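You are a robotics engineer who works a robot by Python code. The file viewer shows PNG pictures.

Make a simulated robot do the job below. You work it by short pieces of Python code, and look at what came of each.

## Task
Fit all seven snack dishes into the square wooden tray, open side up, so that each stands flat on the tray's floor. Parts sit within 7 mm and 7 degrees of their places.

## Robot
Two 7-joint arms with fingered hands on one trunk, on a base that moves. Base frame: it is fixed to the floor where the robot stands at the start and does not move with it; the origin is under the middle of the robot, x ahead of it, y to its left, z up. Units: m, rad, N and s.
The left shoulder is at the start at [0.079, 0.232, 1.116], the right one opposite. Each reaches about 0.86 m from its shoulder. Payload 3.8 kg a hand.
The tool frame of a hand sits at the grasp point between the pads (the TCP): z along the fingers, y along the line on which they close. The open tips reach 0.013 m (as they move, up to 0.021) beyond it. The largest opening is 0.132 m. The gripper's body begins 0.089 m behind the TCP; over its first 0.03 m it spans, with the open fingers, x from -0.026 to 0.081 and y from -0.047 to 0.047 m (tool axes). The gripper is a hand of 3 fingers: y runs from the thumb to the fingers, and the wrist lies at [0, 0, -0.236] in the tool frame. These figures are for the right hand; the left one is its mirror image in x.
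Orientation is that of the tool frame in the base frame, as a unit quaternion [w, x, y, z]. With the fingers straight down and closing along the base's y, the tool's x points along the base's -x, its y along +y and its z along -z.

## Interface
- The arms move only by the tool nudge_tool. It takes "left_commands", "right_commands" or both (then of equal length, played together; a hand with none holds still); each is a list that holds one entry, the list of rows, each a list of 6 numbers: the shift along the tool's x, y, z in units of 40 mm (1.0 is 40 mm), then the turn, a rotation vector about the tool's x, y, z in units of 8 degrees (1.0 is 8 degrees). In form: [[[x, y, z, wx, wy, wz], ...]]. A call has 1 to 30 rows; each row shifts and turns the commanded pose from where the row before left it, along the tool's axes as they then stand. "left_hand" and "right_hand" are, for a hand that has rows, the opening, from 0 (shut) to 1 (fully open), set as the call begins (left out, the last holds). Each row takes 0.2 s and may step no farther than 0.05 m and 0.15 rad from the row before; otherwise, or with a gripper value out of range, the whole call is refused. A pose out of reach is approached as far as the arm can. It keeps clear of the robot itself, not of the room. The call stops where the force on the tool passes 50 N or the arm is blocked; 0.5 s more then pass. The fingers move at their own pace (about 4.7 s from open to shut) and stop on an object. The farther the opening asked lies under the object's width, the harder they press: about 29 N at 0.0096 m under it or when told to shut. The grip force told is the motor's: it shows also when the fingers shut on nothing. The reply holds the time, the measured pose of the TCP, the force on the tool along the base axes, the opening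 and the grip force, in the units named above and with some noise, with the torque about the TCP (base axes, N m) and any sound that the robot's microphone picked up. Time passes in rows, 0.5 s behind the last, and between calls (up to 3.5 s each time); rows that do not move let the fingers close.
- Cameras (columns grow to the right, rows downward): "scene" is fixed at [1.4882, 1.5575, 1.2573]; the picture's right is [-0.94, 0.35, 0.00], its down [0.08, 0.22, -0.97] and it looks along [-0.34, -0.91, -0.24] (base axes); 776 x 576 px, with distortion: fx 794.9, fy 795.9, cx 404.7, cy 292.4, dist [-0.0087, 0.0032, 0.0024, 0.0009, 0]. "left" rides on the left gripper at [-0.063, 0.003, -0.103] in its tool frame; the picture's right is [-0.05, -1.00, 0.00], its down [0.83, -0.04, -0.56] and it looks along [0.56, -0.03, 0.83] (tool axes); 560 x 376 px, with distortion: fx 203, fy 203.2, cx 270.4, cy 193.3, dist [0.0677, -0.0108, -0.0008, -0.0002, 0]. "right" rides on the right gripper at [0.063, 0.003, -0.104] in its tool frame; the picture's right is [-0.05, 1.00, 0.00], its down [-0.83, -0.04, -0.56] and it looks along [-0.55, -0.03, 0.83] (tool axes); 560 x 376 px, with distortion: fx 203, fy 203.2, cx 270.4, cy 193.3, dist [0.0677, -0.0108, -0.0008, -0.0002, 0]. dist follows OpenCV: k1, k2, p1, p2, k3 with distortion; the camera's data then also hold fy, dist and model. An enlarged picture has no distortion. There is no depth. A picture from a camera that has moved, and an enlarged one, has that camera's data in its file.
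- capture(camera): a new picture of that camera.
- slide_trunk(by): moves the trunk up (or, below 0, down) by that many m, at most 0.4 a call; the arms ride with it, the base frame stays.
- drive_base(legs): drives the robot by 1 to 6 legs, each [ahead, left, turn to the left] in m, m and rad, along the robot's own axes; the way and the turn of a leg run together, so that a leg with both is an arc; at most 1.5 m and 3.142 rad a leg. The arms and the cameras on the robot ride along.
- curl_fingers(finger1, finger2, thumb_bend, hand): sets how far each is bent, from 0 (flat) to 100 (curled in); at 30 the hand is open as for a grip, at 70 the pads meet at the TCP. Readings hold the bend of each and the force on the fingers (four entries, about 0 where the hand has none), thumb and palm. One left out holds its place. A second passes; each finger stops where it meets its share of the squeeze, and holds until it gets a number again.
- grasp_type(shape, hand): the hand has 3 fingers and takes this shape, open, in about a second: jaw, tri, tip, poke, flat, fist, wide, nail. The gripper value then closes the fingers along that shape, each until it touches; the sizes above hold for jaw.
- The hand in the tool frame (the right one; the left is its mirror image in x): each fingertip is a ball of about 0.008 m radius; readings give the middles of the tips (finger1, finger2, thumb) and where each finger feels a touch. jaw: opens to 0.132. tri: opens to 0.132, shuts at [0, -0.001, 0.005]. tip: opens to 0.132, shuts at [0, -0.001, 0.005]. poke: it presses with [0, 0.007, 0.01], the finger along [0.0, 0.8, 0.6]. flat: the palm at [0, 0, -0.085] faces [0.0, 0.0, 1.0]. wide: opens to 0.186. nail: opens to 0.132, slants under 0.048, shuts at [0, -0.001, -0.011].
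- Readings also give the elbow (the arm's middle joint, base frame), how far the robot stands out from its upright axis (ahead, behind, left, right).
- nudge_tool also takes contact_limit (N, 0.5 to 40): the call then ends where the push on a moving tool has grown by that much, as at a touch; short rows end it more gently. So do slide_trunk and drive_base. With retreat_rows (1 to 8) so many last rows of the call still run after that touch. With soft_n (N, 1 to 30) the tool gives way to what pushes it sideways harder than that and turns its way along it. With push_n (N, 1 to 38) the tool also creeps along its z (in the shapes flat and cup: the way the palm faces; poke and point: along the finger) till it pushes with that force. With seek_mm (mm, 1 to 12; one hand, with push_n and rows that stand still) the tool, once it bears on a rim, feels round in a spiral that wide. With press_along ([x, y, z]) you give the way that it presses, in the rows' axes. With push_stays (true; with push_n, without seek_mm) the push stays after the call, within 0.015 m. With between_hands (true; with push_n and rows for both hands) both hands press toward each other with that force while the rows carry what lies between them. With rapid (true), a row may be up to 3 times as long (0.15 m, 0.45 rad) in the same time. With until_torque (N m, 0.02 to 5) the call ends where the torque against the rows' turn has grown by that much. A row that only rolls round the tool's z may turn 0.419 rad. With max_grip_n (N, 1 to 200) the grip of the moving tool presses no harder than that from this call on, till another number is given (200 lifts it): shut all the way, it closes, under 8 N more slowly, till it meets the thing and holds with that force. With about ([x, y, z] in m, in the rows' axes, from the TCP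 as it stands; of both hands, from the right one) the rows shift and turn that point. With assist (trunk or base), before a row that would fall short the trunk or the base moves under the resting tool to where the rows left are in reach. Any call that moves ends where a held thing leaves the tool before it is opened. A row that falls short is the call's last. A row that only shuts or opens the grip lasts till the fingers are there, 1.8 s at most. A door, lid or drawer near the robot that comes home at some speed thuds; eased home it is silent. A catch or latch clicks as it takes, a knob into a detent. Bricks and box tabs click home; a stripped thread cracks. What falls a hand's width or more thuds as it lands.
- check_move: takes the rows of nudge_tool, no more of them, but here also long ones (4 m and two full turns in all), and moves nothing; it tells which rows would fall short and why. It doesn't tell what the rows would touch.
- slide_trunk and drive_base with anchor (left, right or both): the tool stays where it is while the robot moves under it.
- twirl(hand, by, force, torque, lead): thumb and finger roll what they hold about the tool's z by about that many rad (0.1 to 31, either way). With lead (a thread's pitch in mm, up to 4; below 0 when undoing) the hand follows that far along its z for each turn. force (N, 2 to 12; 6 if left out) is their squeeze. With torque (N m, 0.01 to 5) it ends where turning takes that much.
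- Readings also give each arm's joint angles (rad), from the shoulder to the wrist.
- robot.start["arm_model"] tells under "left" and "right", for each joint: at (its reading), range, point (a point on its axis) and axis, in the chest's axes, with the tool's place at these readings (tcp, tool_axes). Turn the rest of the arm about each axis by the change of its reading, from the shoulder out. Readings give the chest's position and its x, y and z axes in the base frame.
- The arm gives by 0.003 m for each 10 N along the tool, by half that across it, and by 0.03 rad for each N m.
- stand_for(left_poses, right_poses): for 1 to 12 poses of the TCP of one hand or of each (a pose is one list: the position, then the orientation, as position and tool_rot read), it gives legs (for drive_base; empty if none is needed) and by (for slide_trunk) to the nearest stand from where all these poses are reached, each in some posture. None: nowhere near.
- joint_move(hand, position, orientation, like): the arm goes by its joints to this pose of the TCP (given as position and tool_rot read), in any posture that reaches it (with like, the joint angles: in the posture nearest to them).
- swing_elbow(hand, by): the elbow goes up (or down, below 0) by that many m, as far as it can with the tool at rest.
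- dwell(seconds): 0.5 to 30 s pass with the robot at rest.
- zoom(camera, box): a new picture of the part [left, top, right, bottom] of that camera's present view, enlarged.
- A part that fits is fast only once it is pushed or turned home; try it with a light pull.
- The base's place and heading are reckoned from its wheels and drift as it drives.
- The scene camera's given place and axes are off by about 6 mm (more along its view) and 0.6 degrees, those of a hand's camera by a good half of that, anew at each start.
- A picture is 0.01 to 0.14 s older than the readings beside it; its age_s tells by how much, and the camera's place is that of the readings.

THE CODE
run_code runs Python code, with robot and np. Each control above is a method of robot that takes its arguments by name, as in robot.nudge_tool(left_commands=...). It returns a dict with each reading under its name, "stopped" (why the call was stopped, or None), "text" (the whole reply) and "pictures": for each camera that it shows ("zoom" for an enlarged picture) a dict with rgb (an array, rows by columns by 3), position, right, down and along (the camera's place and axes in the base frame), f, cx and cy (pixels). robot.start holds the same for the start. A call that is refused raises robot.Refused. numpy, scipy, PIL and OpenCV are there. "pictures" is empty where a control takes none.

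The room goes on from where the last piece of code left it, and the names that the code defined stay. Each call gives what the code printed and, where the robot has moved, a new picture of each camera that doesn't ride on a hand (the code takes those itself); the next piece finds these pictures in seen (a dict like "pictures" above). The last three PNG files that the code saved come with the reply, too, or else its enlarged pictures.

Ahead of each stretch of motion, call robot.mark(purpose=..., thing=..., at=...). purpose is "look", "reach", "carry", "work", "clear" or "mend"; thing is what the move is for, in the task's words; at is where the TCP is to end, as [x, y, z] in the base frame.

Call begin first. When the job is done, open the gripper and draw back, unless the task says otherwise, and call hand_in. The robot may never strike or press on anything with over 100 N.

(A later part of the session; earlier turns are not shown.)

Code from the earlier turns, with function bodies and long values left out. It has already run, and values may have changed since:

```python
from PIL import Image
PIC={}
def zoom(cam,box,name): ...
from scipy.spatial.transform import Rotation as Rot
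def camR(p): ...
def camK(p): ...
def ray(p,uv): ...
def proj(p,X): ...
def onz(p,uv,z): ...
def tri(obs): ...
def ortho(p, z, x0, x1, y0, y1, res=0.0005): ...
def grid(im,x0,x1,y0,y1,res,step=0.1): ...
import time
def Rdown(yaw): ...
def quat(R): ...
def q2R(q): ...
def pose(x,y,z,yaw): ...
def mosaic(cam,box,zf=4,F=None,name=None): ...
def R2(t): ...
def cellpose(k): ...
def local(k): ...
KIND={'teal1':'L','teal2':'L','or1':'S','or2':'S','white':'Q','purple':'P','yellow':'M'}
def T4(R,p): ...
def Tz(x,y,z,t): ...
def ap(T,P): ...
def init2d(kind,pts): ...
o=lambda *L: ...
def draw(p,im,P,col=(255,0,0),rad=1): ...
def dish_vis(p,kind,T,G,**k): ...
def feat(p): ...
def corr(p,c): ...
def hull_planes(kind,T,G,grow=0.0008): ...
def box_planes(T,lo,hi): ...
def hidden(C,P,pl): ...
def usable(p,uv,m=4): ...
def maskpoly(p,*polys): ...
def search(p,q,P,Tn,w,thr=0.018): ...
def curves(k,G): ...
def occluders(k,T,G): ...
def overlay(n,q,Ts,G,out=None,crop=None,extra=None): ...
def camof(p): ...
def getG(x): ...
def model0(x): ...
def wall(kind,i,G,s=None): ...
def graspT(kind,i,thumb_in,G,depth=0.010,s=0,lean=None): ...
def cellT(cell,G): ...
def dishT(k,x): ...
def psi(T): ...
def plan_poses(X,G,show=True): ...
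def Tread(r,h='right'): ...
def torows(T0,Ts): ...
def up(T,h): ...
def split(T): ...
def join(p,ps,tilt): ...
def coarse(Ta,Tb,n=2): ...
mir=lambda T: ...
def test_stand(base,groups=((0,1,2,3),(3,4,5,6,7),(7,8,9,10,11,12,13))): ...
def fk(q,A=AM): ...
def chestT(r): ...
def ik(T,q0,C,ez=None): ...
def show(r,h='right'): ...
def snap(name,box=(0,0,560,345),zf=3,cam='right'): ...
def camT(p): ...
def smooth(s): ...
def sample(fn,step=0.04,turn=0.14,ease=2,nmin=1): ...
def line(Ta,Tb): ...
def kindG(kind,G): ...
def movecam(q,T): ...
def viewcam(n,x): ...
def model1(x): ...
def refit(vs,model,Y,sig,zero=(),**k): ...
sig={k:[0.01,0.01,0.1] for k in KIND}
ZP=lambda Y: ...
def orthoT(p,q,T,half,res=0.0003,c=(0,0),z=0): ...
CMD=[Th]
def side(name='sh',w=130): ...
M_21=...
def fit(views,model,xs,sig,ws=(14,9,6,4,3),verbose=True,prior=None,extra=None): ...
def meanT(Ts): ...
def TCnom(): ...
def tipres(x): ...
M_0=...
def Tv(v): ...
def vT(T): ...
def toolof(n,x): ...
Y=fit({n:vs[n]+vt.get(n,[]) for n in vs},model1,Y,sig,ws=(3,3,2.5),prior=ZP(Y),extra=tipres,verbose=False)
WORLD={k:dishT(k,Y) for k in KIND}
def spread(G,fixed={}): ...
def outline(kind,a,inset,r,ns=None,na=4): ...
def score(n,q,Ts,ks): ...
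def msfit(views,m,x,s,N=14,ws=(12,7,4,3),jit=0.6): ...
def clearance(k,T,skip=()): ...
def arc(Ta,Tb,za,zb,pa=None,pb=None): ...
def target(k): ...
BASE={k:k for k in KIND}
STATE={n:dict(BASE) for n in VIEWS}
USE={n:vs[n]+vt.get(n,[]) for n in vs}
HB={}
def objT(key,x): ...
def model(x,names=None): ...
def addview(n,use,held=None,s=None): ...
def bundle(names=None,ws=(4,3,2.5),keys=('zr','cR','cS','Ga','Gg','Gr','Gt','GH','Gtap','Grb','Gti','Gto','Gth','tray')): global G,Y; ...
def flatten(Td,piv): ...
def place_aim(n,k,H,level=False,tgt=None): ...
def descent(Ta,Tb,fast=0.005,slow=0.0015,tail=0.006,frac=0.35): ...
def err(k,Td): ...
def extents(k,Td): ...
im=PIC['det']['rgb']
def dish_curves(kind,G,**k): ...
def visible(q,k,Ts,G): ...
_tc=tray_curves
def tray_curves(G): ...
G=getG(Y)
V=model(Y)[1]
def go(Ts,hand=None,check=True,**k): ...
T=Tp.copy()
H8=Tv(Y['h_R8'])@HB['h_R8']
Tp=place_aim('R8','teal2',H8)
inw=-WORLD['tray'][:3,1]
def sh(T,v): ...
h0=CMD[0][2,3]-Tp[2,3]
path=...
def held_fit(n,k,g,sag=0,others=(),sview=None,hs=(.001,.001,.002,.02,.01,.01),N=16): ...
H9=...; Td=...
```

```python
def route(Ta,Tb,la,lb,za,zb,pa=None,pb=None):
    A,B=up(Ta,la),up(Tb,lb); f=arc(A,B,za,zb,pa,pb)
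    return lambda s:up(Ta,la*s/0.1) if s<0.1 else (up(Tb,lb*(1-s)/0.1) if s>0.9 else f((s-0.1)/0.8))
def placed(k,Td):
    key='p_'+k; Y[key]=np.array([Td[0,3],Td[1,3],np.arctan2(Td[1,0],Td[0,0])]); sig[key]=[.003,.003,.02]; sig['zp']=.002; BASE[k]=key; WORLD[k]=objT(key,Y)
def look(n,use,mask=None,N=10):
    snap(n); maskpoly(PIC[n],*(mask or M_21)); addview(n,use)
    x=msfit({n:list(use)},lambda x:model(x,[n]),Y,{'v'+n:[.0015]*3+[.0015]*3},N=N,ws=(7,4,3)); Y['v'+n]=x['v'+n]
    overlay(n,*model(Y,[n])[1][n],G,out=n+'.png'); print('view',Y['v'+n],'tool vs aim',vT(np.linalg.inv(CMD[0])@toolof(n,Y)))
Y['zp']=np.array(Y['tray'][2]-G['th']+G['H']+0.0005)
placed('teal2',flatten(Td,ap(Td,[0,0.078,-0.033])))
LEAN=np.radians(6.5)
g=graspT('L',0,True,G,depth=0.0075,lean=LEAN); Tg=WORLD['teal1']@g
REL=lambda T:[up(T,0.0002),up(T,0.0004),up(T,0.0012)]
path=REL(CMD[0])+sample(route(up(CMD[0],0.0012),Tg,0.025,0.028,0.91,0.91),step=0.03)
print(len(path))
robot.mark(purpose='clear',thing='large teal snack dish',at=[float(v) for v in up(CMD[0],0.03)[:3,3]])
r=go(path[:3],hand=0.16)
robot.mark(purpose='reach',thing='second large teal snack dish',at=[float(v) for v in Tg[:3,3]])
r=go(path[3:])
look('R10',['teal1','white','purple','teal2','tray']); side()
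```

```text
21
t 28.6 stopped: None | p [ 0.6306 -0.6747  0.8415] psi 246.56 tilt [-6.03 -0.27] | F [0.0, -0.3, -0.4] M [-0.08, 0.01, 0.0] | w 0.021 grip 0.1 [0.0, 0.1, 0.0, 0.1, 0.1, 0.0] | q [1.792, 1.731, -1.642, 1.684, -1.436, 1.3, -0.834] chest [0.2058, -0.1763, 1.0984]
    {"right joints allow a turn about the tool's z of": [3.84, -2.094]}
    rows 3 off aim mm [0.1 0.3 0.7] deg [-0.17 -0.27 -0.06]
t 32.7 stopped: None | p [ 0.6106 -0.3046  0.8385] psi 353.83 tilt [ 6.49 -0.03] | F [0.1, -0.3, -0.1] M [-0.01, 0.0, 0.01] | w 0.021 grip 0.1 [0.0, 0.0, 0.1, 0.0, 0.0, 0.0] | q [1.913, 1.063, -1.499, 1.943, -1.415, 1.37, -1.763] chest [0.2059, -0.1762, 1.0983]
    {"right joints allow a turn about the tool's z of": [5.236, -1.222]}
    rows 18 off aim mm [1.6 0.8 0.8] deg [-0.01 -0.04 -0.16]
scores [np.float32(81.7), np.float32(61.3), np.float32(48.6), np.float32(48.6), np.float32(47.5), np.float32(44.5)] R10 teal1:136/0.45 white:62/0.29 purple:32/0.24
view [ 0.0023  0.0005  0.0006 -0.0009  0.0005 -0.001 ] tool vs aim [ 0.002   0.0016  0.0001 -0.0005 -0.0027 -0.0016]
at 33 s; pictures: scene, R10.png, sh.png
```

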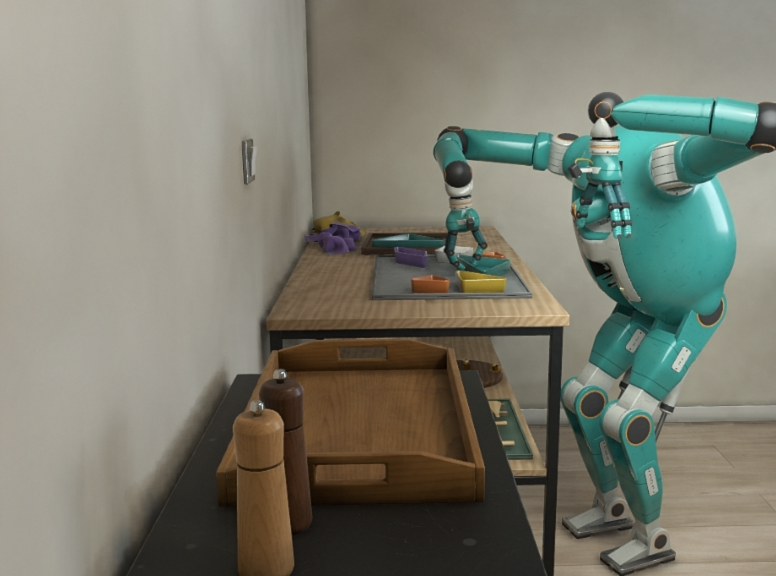

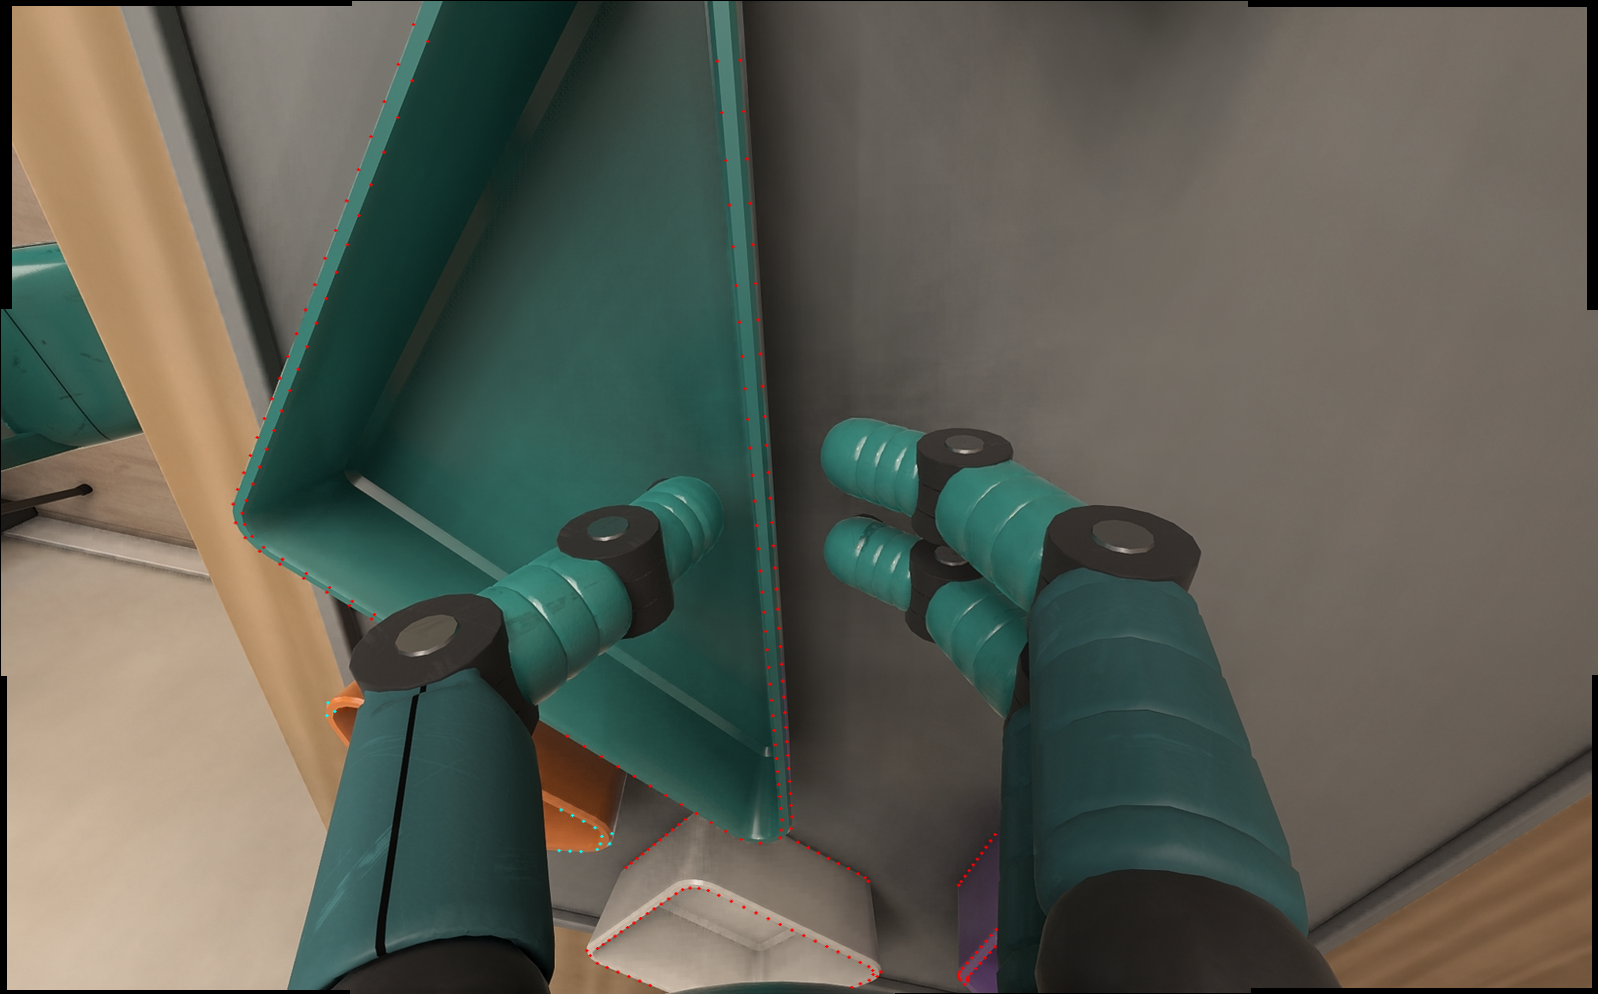

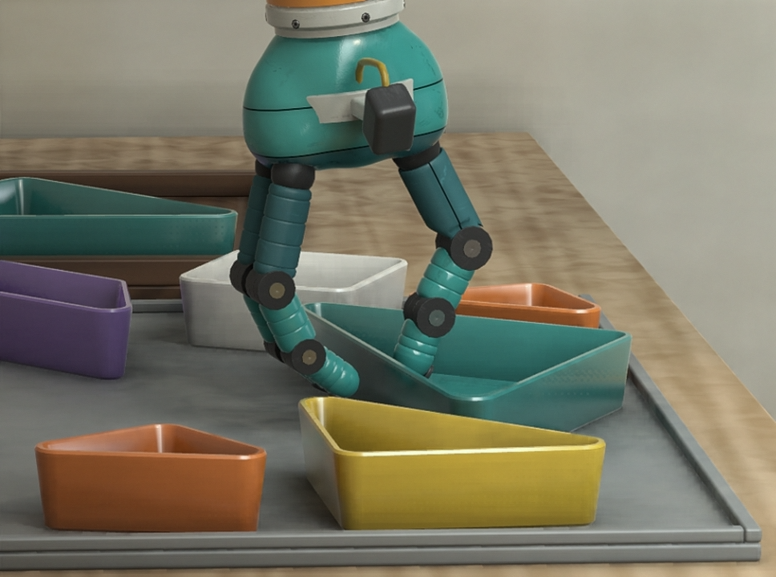

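```python
def grip(n,k,g):
    d=vT(np.linalg.inv(toolof(n,Y))@WORLD[k]@g); T=CMD[0]@Tv(np.r_[0,d[1],d[2]*0.7,0,0,d[5]])
    r=go([T,T],hand=0.0)
    if r['right_gripper_force']<20: r=go([T],hand=0.0)
    return r
r=grip('R10','teal1',g); assert r['right_gripper_force']>20
Tp=target('teal1')@g
robot.mark(purpose='carry',thing='second large teal snack dish',at=[float(v) for v in Tp[:3,3]])
r=go(sample(line(CMD[0],up(CMD[0],0.06)),step=0.016))
snap('R11'); maskpoly(PIC['R11'],*M_0); side(); PIC['S11']=PIC['sh']
H,Td=held_fit('R11','teal1',graspT('L',0,True,G,depth=0.009,s=-0.002,lean=LEAN),sag=-21,others=['white','purple','or1'],sview='S11',hs=(.0015,.001,.002,.05,.015,.015),N=30)
```

```text
t 33.6 stopped: None | p [ 0.6082 -0.3058  0.8394] psi 353.66 tilt [ 6.41 -0.11] | F [0.2, 0.8, 0.5] M [0.0, -0.01, -0.02] | w 0.0 grip 5.2 [0.6, 1.1, 0.0, 0.0, 1.4, 0.0] | q [1.911, 1.07, -1.499, 1.953, -1.417, 1.368, -1.759] chest [0.2059, -0.1763, 1.0983]
    {'right_touch': [[0.0122, 0.0007, 0.006], [-0.012, 0.0009, 0.0055], [0.0001, -0.0025, 0.004]], "right joints allow a turn about the tool's z of": [5.236, -1.222]}
    rows 2 off aim mm [ 0.8 -0.6  1.5] deg [-0.09 -0.11 -0.09]
t 34.8 stopped: None | p [ 0.6083 -0.3058  0.8399] psi 353.66 tilt [ 6.41 -0.11] | F [1.1, -0.2, -0.2] M [0.0, -0.05, 0.01] | w 0.002 grip 29.0 [12.1, 12.4, 0.0, 0.1, 24.3, 0.0] | q [1.911, 1.07, -1.499, 1.955, -1.419, 1.368, -1.758] chest [0.206, -0.1764, 1.0983]
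    {'left_mean force': [0.1, 0.06, 0.05], 'right_mean force': [0.03, 0.16, -0.06], 'right_touch': [[0.0126, 0.0014, 0.0036], [-0.011, 0.0014, 0.0034], [0.0002, -0.0022, 0.0026]], "right joints allow a turn about the tool's z of": [5.236, -1.222]}
    rows 1 off aim mm [ 0.9 -0.6  2. ] deg [-0.09 -0.11 -0.09]
t 37.1 stopped: None | p [ 0.6076 -0.3046  0.8993] psi 353.75 tilt [6.58 0.05] | F [1.1, -0.4, -2.9] M [-0.02, -0.12, 0.03] | w 0.002 grip 29.3 [12.5, 13.0, 0.0, 0.1, 25.6, 0.0] | q [1.995, 1.107, -1.422, 1.958, -1.306, 1.471, -1.765] chest [0.206, -0.1764, 1.0983]
    {'right_touch': [[0.0125, 0.0006, 0.0056], [-0.0118, 0.001, 0.0044], [0.0004, -0.0027, 0.0024]], "right joints allow a turn about the tool's z of": [4.887, -1.222]}
    rows 6 off aim mm [0.2 0.6 1.4] deg [ 0.08  0.04 -0.17]
scores [np.float32(23.3), np.float32(23.1), np.float32(22.6), np.float32(22.4), np.float32(22.0), np.float32(21.5)] R11 teal1:71/0.72
scores [np.float32(26.9), np.float32(26.9), np.float32(26.9), np.float32(26.9), np.float32(26.9), np.float32(26.9)] R11 white:54/0.36 purple:11/0.15
h [-0.0007  0.0017 -0.0014 -0.0545 -0.0112  0.0044] sd [0.0008 0.0001 0.0008 0.0053 0.0104 0.0014] view [ 0.0016  0.0002  0.0003  0.0002  0.0003 -0.0003]
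pinch in dish frame [-0.0013 -0.038  -0.0086] dish tilt (about its x,y) deg [-24.1157   0.563 ]
at 37 s; pictures: scene, R11.png, sh.png
```

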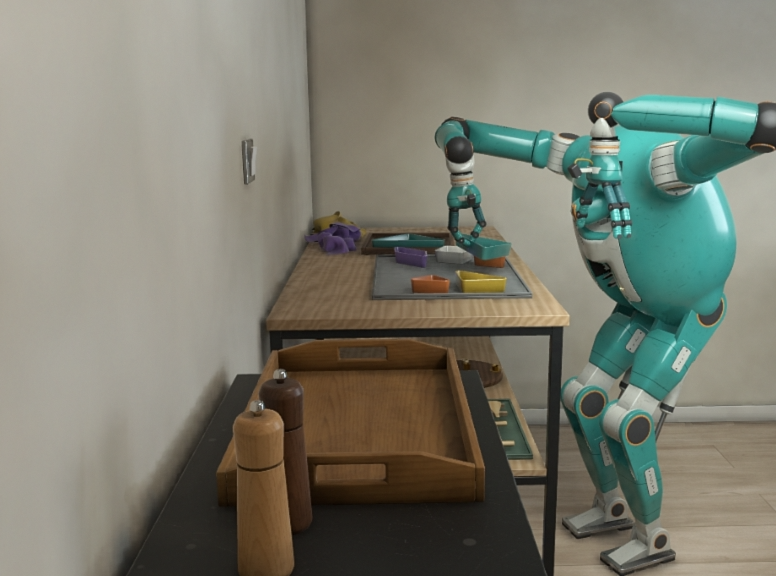

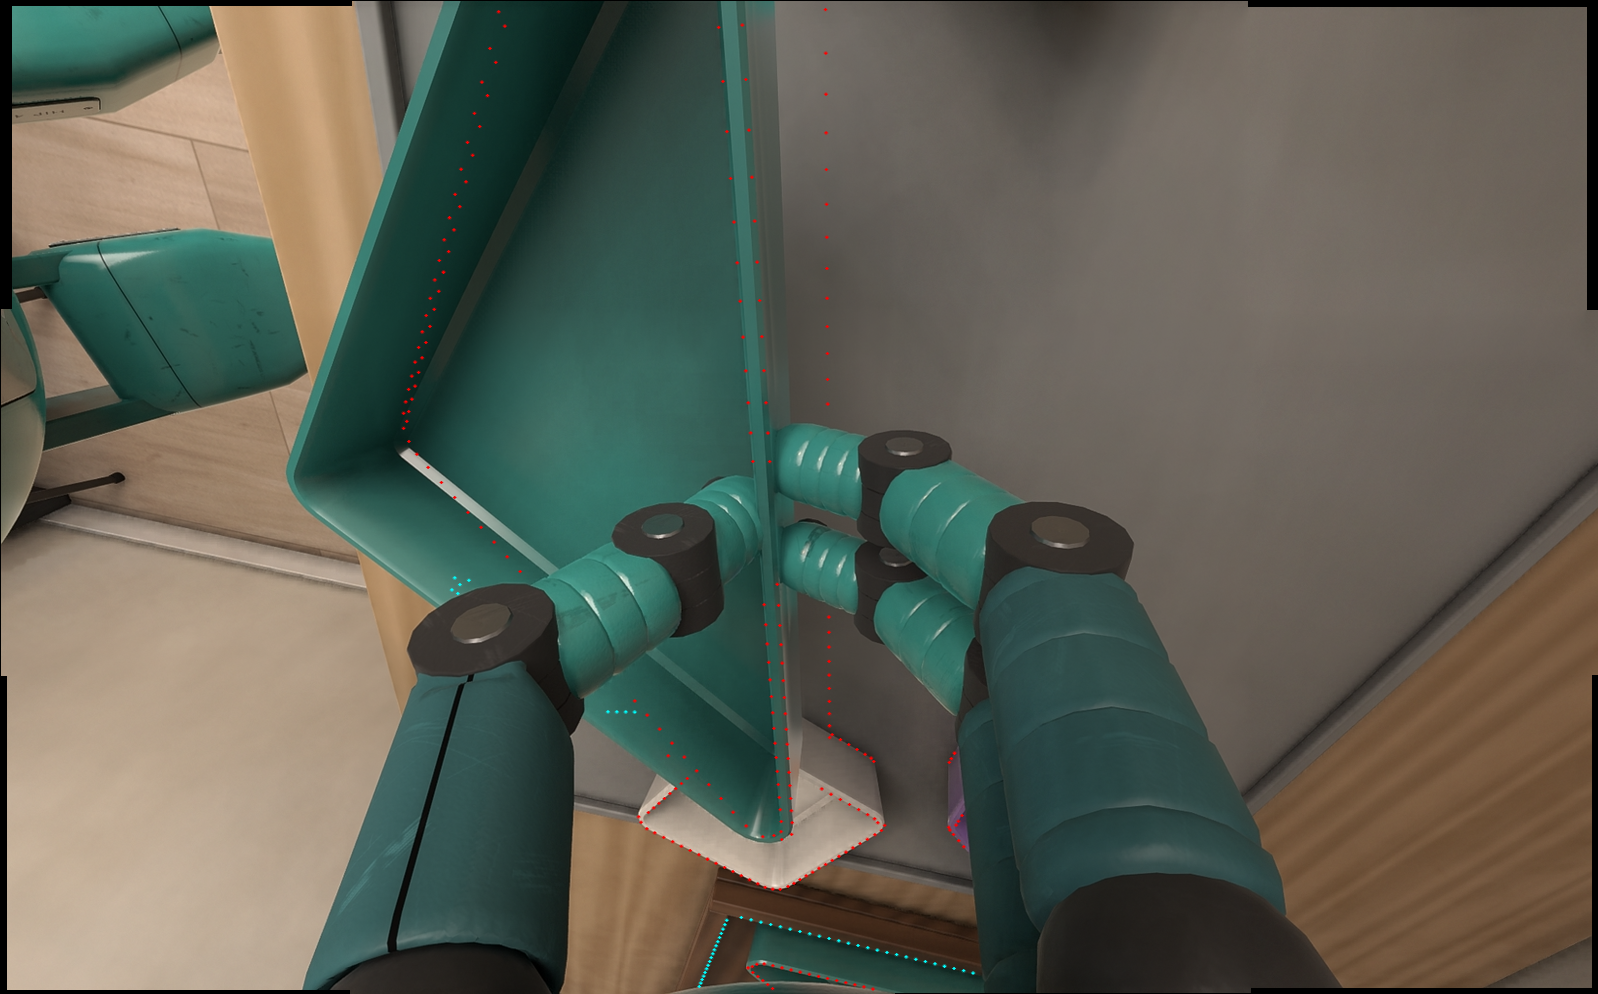

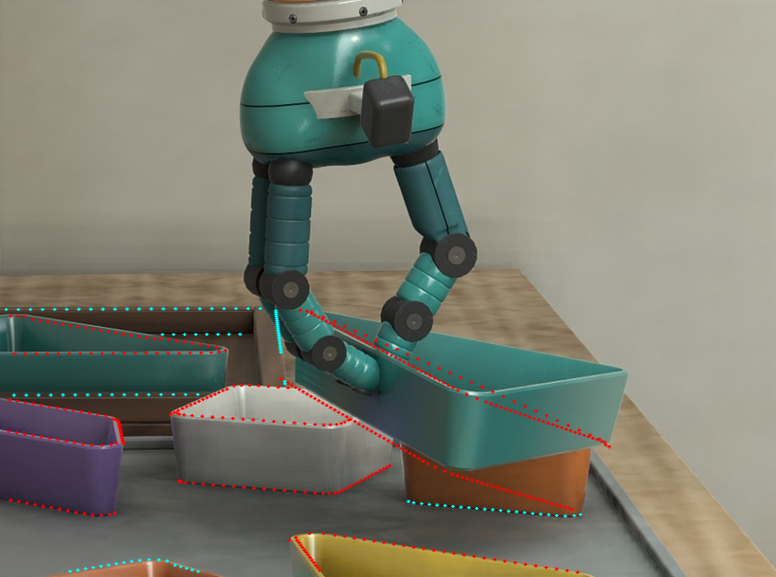

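```python
H,Td=held_fit('R11','teal1',graspT('L',0,True,G,depth=0.009,s=-0.002,lean=LEAN),sag=-7,others=['white','purple','tray'],sview='S11',hs=(.0015,.001,.002,.03,.015,.015),N=20)
addview('R11',['teal1','white','purple','tray'],('teal1',H),'S11')
Hf=np.linalg.inv(toolof('R11',Y))@flatten(Td,ap(toolof('R11',Y),[0,0,.004]))
Tp=target('teal1')@np.linalg.inv(Hf); Th=up(Tp,0.056)
path=sample(arc(CMD[0],Th,0.93,0.93),step=0.028,turn=0.135,ease=3)
cl=[clearance('teal1',T@H) for T in path]; print(Tp[:3,3],psi(Tp),len(path),[(a,float(b)) for a,b in cl])
assert min(b for a,b in cl)>5
robot.mark(purpose='carry',thing='second large teal snack dish',at=[float(v) for v in Tp[:3,3]])
r=go(path)
snap('R12'); maskpoly(PIC['R12'],*M_0); side(); PIC['S12']=PIC['sh']
H12,Td=held_fit('R12','teal1',np.linalg.inv(H),others=['tray','teal2','white','purple','or1'],sview='S12',hs=(.001,.001,.002,.03,.015,.01))
err('teal1',Td)
```

```text
scores [np.float32(52.3), np.float32(52.3), np.float32(50.0), np.float32(43.8), np.float32(43.8), np.float32(43.8)] R11 teal1:138/0.27
scores [np.float32(45.9), np.float32(45.9), np.float32(45.9), np.float32(45.9), np.float32(45.9), np.float32(45.9)] R11 white:56/0.33 purple:11/0.32 tray:43/0.36
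h [-0.0024  0.     -0.0002 -0.0128 -0.0011  0.0076] sd [0.0002 0.     0.0002 0.0017 0.0036 0.0008] view [ 0.0015  0.0006  0.0007  0.0013  0.0006 -0.0016]
pinch in dish frame [ 0.0004 -0.0403 -0.0085] dish tilt (about its x,y) deg [-7.7018 -0.066 ]
[ 0.4665 -0.7425  0.8379] 157.47901212226964 29 [('or1', 27.0), ('or1', 26.5), ('or1', 27.1), ('or1', 28.9), ('or1', 30.5), ('or1', 31.6), ('or1', 32.4), ('or1', 33.5), ('or1', 34.3), ('or1', 35.0), ('or1', 35.5), ('or1', 35.8), ('or1', 36.0), ('or1', 36.0), ('or1', 36.0), ('white', 35.8), ('white', 34.2), ('white', 32.5), ('white', 31.6), ('white', 32.6), ('teal2', 33.3), ('teal2', 29.3), ('teal2', 26.8), ('teal2', 24.0), ('teal2', 22.8), ('teal2', 19.4), ('teal2', 15.1), ('teal2', 11.3), ('teal2', 8.8)]
t 43.4 stopped: None | p [ 0.4667 -0.7426  0.8937] psi 157.38 tilt [6.71 0.06] | F [0.4, 0.5, -3.1] M [0.03, 0.11, 0.02] | w 0.0019 grip 29.6 [12.9, 13.3, 0.1, 0.0, 26.4, 0.1] | q [1.78, 2.398, -1.677, 2.059, -1.377, 1.164, 0.412] chest [0.2073, -0.1772, 1.0977]
    {'right_touch': [[0.0125, 0.0002, 0.0052], [-0.0105, 0.0006, 0.0048], [0.0002, -0.0029, 0.0018]], "right joints allow a turn about the tool's z of": [2.618, -3.316]}
    rows 29 off aim mm [ 0.2 -0.1 -0.2] deg [ 0.18 -0.1   0.09]
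scores [np.float32(61.3), np.float32(61.3), np.float32(61.3), np.float32(61.3), np.float32(61.3), np.float32(61.3)] R12 teal1:148/0.19
scores [np.float32(102.9), np.float32(102.8), np.float32(102.8), np.float32(102.0), np.float32(101.9), np.float32(101.9)] R12 tray:79/0.40 teal2:52/0.31 white:83/0.13 purple:73/0.29 or1:13/0.23
h [ 0.     -0.0002 -0.0002 -0.0269 -0.0022  0.0025] sd [0.0002 0.     0.0002 0.0015 0.0036 0.0007] view [ 0.0001 -0.0009  0.0018  0.0003 -0.0001 -0.0019]
pinch in dish frame [ 0.0004 -0.0403 -0.0087] dish tilt (about its x,y) deg [-9.0957  0.188 ]
teal1 off its aim in the tray frame: mm [ 0.9  1.  48.1] deg [ 0.2   9.1  -0.13]
at 43 s; pictures: scene, R11.png, R12.png, sh.png
```

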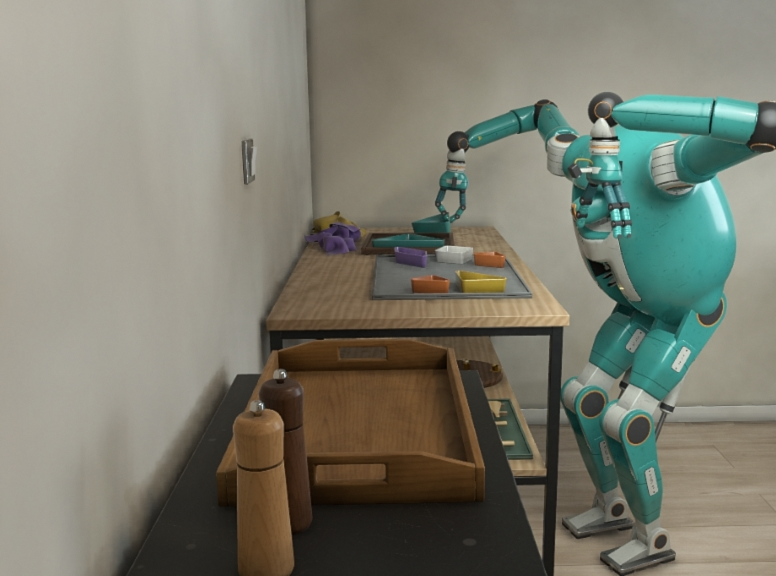

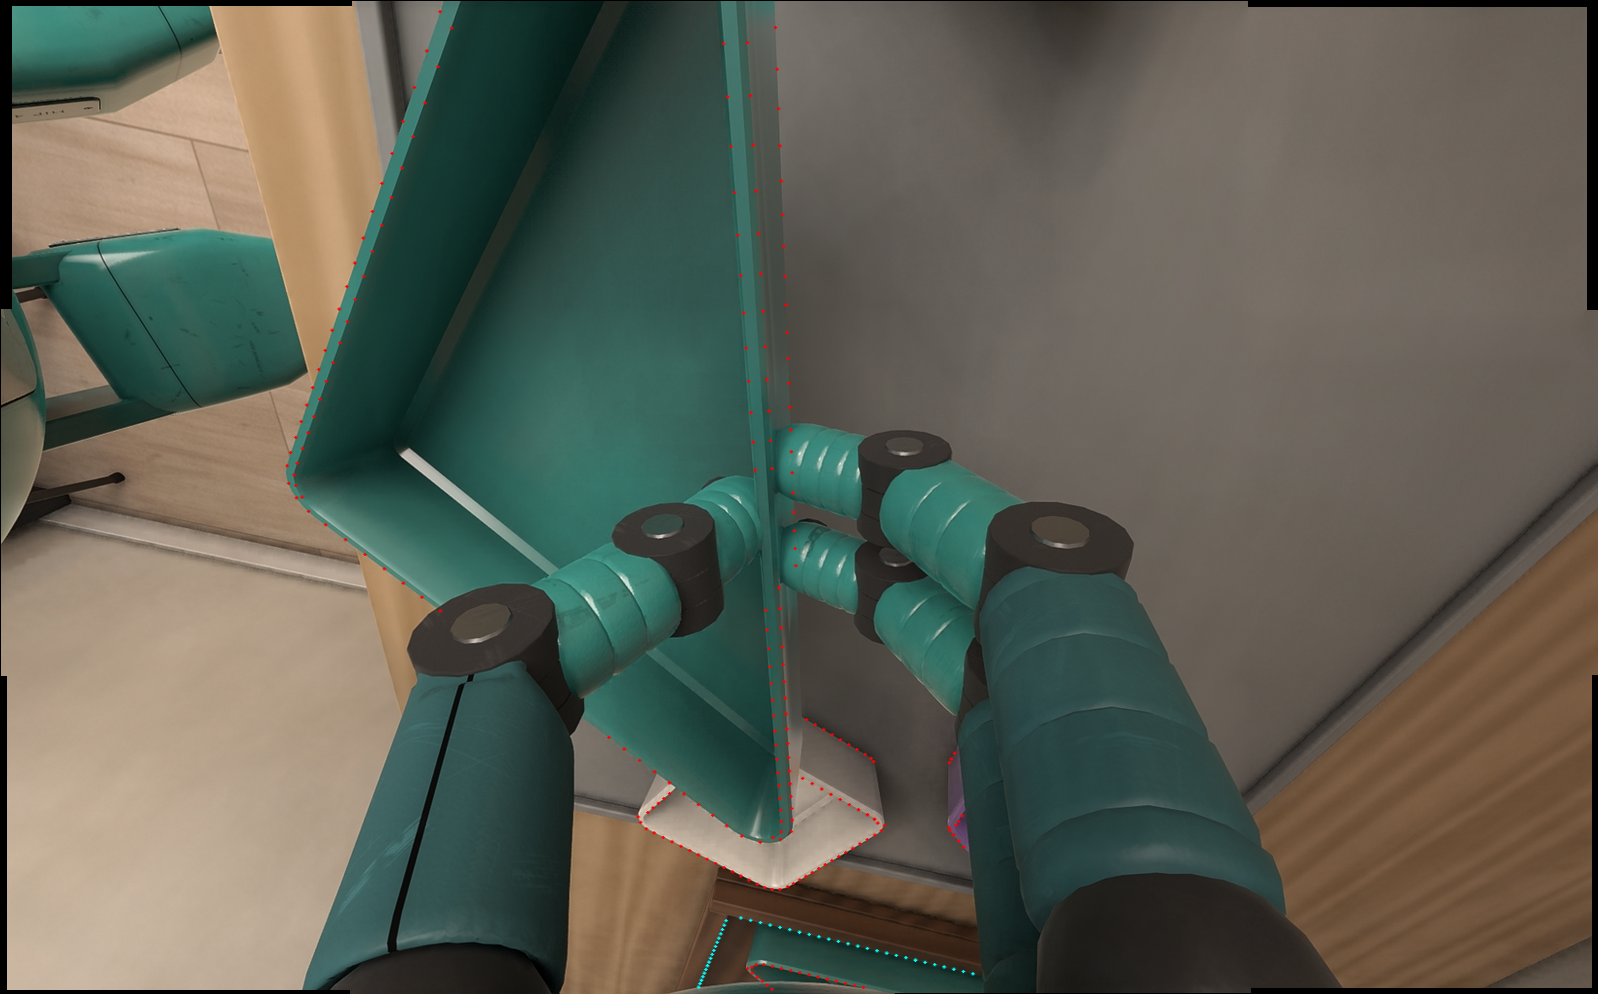

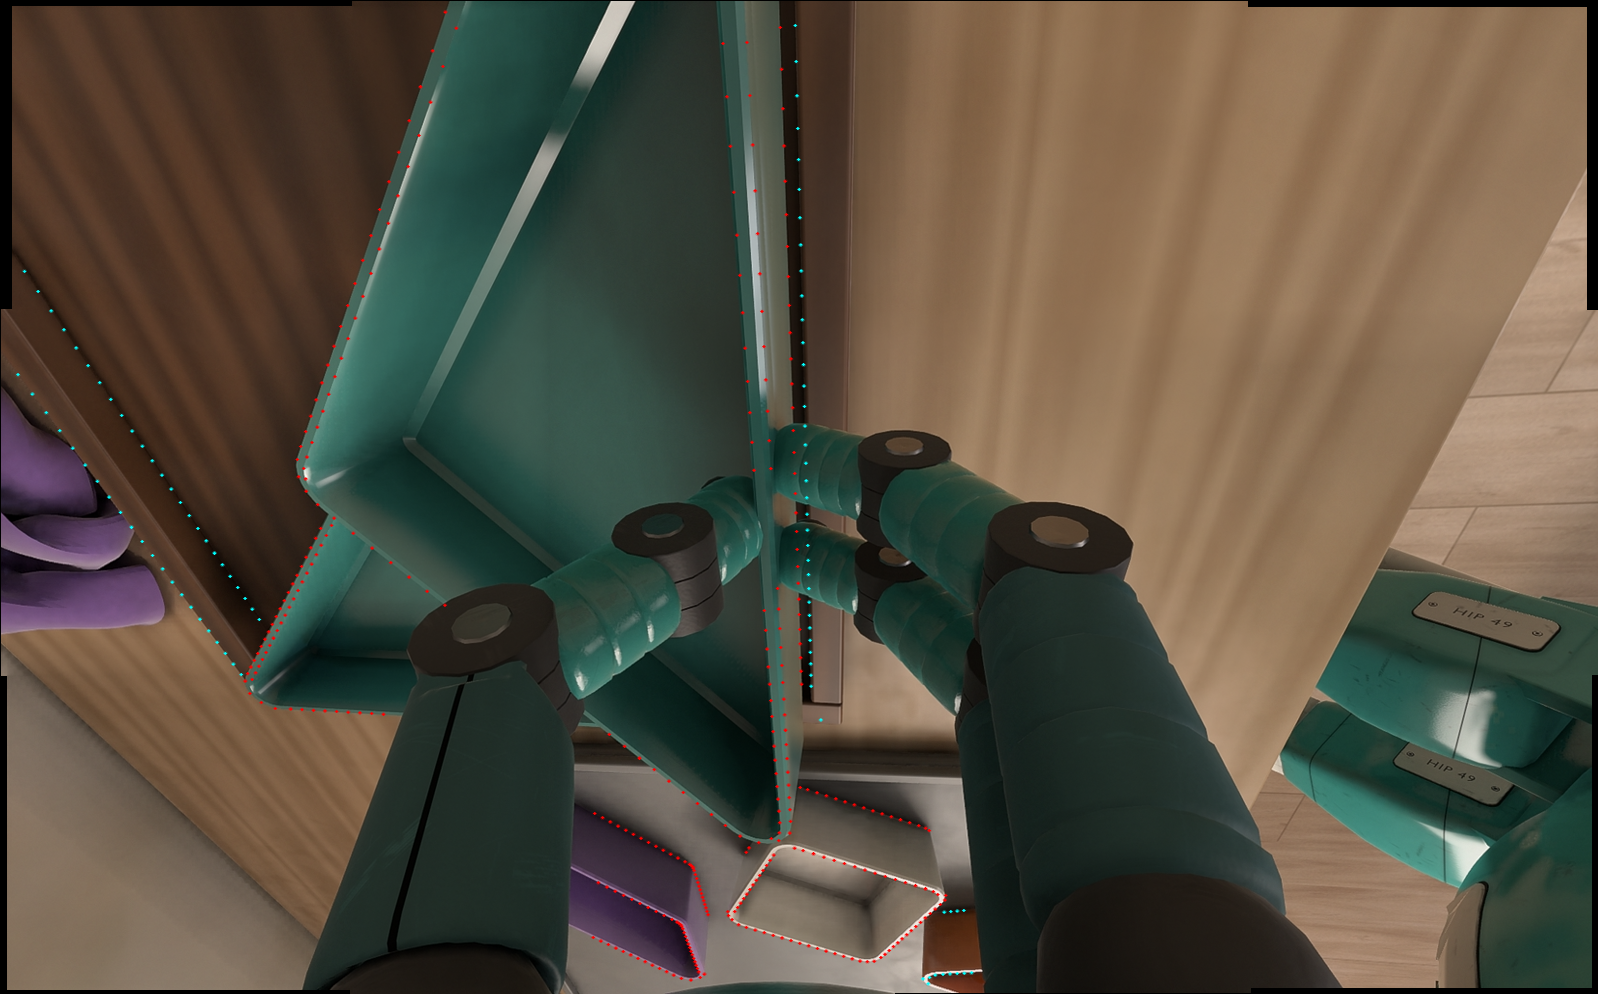

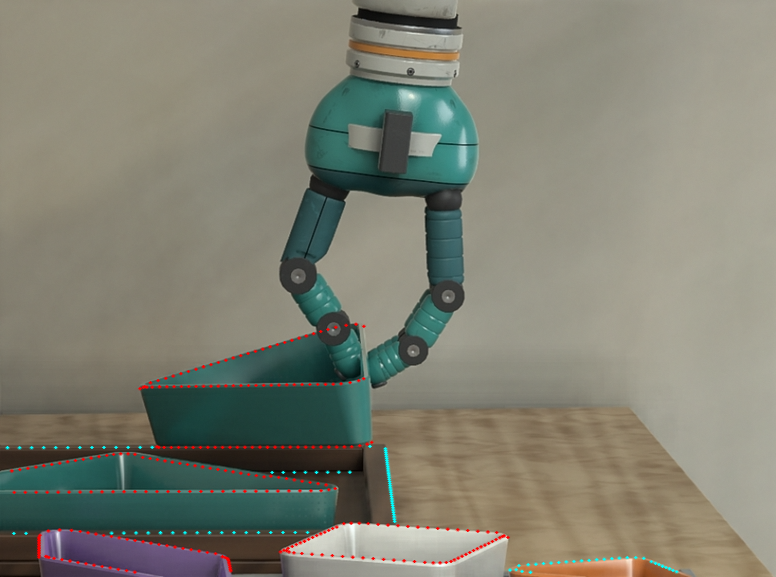

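```python
M_0T=[[(735,468),(758,478),(762,560),(732,620),(592,715),(580,994),(295,994),(400,645),(460,578),(550,572),(605,530),(660,495),(705,470)],[(795,415),(955,425),(1025,498),(1120,508),(1142,560),(1290,920),(1345,994),(970,994),(950,720),(852,630),(784,590),(775,440)]]
for n in('R11','R12'): PIC[n].pop('ok'); maskpoly(PIC[n],*M_0T)
addview('R12',['teal1','tray','teal2','white','purple','or1'],('teal1',H12),'S12'); USE['S12']=['teal1','teal2','tray']
def traycam(n):
    p=robot.zoom(camera='scene',box=[345,190,475,287])['pictures']['zoom']; PIC[n]=p
traycam('S12b'); STATE['S12b']=STATE['R12']; USE['S12b']=['teal1','teal2','tray']; USE.pop('S12')
STATE['R9']=dict(STATE['R8']); STATE['R9']['teal2']='h_R9'; HB['h_R9']=H9; Y['h_R9']=np.zeros(6); sig['h_R9']=sig['h_R8']; sig['vR9']=sig['vR8']; USE['R9']=USE['R8']
t=time.time(); bundle(ws=(4,3,2.5),keys=('zr','zp','cR','cS','Ga','Gg','GH','Gtap','Gti','Gto','Gth','tray','p_teal2')); print(time.time()-t)
V=model(Y)[1]; overlay('R12',*V['R12'],G,out='R12.png'); overlay('S12b',*V['S12b'],G,out='sh.png')
err('teal2',WORLD['teal2']); H12=Tv(Y['h_R12'])@HB['h_R12']; Tp=place_aim('R12','teal1',H12)
```

```text
R0 teal1:136/0.23 teal2:112/0.33 or1:74/0.23 or2:51/0.41 white:98/0.21 purple:109/0.18 yellow:52/0.45 tray:143/0.24
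S0 teal1:114/0.52 teal2:65/0.62 or1:55/0.48 or2:76/0.82 white:69/0.31 purple:87/0.24 yellow:115/0.29 tray:185/0.49
L0 teal1:84/0.15 or1:96/0.11 white:21/0.20
R1 teal1:90/0.23 teal2:55/0.25 or1:61/0.26 or2:5/0.15 white:84/0.22 purple:114/0.17 yellow:65/0.33 tray:200/0.25
R2 teal1:100/0.17 teal2:10/0.39 or1:89/0.33 or2:44/0.35 white:60/0.31 purple:78/0.19 yellow:93/0.26 tray:169/0.23
L1 teal1:61/0.17 teal2:44/0.15 or1:78/0.16 white:74/0.19 purple:64/0.13 yellow:75/0.17 tray:78/0.20
R3 teal1:98/0.39 teal2:103/0.28 or2:45/0.26
R4 teal1:67/0.08 teal2:129/0.20 or2:44/0.48 yellow:60/0.47
R6 teal2:144/0.26 teal1:107/0.24 yellow:46/0.26
S6 teal2:88/0.49
R7 teal2:146/0.38 teal1:106/0.26 purple:131/0.31 white:44/0.13 tray:84/0.30
S7 teal2:140/1.04
R8 teal2:123/0.20 teal1:48/0.24 purple:91/0.25 white:48/0.26 tray:76/0.42
S8 teal2:128/0.90
R10 teal1:136/0.41 white:62/0.27 purple:31/0.27
R11 teal1:139/0.26 white:56/0.30 purple:7/0.14 tray:42/0.16
S11 teal1:159/0.55
R12 teal1:145/0.18 tray:69/0.43 teal2:51/0.21 white:82/0.18 purple:75/0.30 or1:12/0.19
S12b teal1:90/0.24 teal2:96/0.44 tray:139/0.37
R9 teal2:122/0.24 teal1:27/0.21 purple:87/0.22 white:45/0.43 tray:91/0.22
zr 0.8411 [0.0005]
zp 0.8441 [0.0005]
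cR [-0.0002  0.0008 -0.0035 -0.0008 -0.0036  0.0041] [0.0002 0.0003 0.0004 0.0004 0.0006 0.0008]
cS [0.0043 0.0029 0.0019 0.0027 0.0012 0.0095] [0.0025 0.0007 0.0026 0.0003 0.0011 0.0005]
Ga 0.0651 [0.0001]
Gg 0.0011 [0.0001]
GH 0.0332 [0.0001]
Gtap 0.004 [0.0001]
Gti 0.1294 [0.0001]
Gto 0.1412 [0.0002]
Gth 0.0132 [0.0001]
tray [ 0.5844 -0.7919  0.8236 -0.4006] [0.0004 0.0004 0.0005 0.001 ]
p_teal2 [ 0.6183 -0.7119  2.7482] [0.0005 0.0004 0.0028]
vR0 [-0.0002 -0.      0.0001  0.0002 -0.0004  0.0006] [0.0004 0.0004 0.0003 0.0006 0.0006 0.0007]
vL0 [-0.0002 -0.      0.      0.0001 -0.0002 -0.0004] [0.0004 0.0004 0.0005 0.0009 0.0008 0.0009]
vR1 [-0.0001  0.0003 -0.0008 -0.0004 -0.0002 -0.0003] [0.0003 0.0003 0.0003 0.0007 0.0005 0.0004]
vR2 [ 0.0007  0.0002  0.0001 -0.0004  0.0007  0.0013] [0.0003 0.0003 0.0002 0.0006 0.0005 0.0004]
vL1 [ 0.0002  0.     -0.0001 -0.0003  0.0003  0.0005] [0.0004 0.0004 0.0004 0.0009 0.0008 0.0009]
vR3 [ 0.0007  0.0001 -0.0012  0.0003  0.0008  0.0009] [0.0003 0.0003 0.0003 0.0008 0.0008 0.0007]
vR4 [ 0.0002 -0.      0.0002 -0.0008 -0.0003 -0.0001] [0.0003 0.0003 0.0003 0.0007 0.0006 0.0006]
vR6 [-0.      0.0005  0.0006 -0.     -0.0005  0.0005] [0.0004 0.0004 0.0003 0.0009 0.0008 0.0009]
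vR7 [-0.0002  0.0004  0.001   0.0005  0.0003 -0.0015] [0.0003 0.0003 0.0002 0.0007 0.0006 0.0005]
vR8 [-0.0005 -0.0008  0.0003  0.0007  0.0001 -0.0006] [0.0003 0.0003 0.0003 0.0008 0.0005 0.0005]
vR10 [ 0.0012  0.0005  0.0003 -0.0009  0.0007 -0.0006] [0.0003 0.0004 0.0003 0.0008 0.0007 0.0007]
vR11 [ 0.0007  0.      0.0005 -0.0011  0.0002  0.0002] [0.0004 0.0004 0.0004 0.0008 0.0009 0.0009]
vR12 [ 0.0003 -0.0008  0.0008  0.0008 -0.0008 -0.0009] [0.0004 0.0004 0.0003 0.0008 0.0006 0.0006]
vR9 [ 0.0003 -0.0007  0.0001  0.0016  0.0004 -0.0001] [0.0003 0.0003 0.0003 0.0008 0.0006 0.0005]
22.458837509155273
teal2 off its aim in the tray frame: mm [ 0.6 -1.2  0.6] deg [0.   0.   0.41]
move mm [ -0.1   0.4 -54.3] turn deg [-0.02 -0.02 -0.14]
at 43 s; pictures: R12.png, sh.png
```

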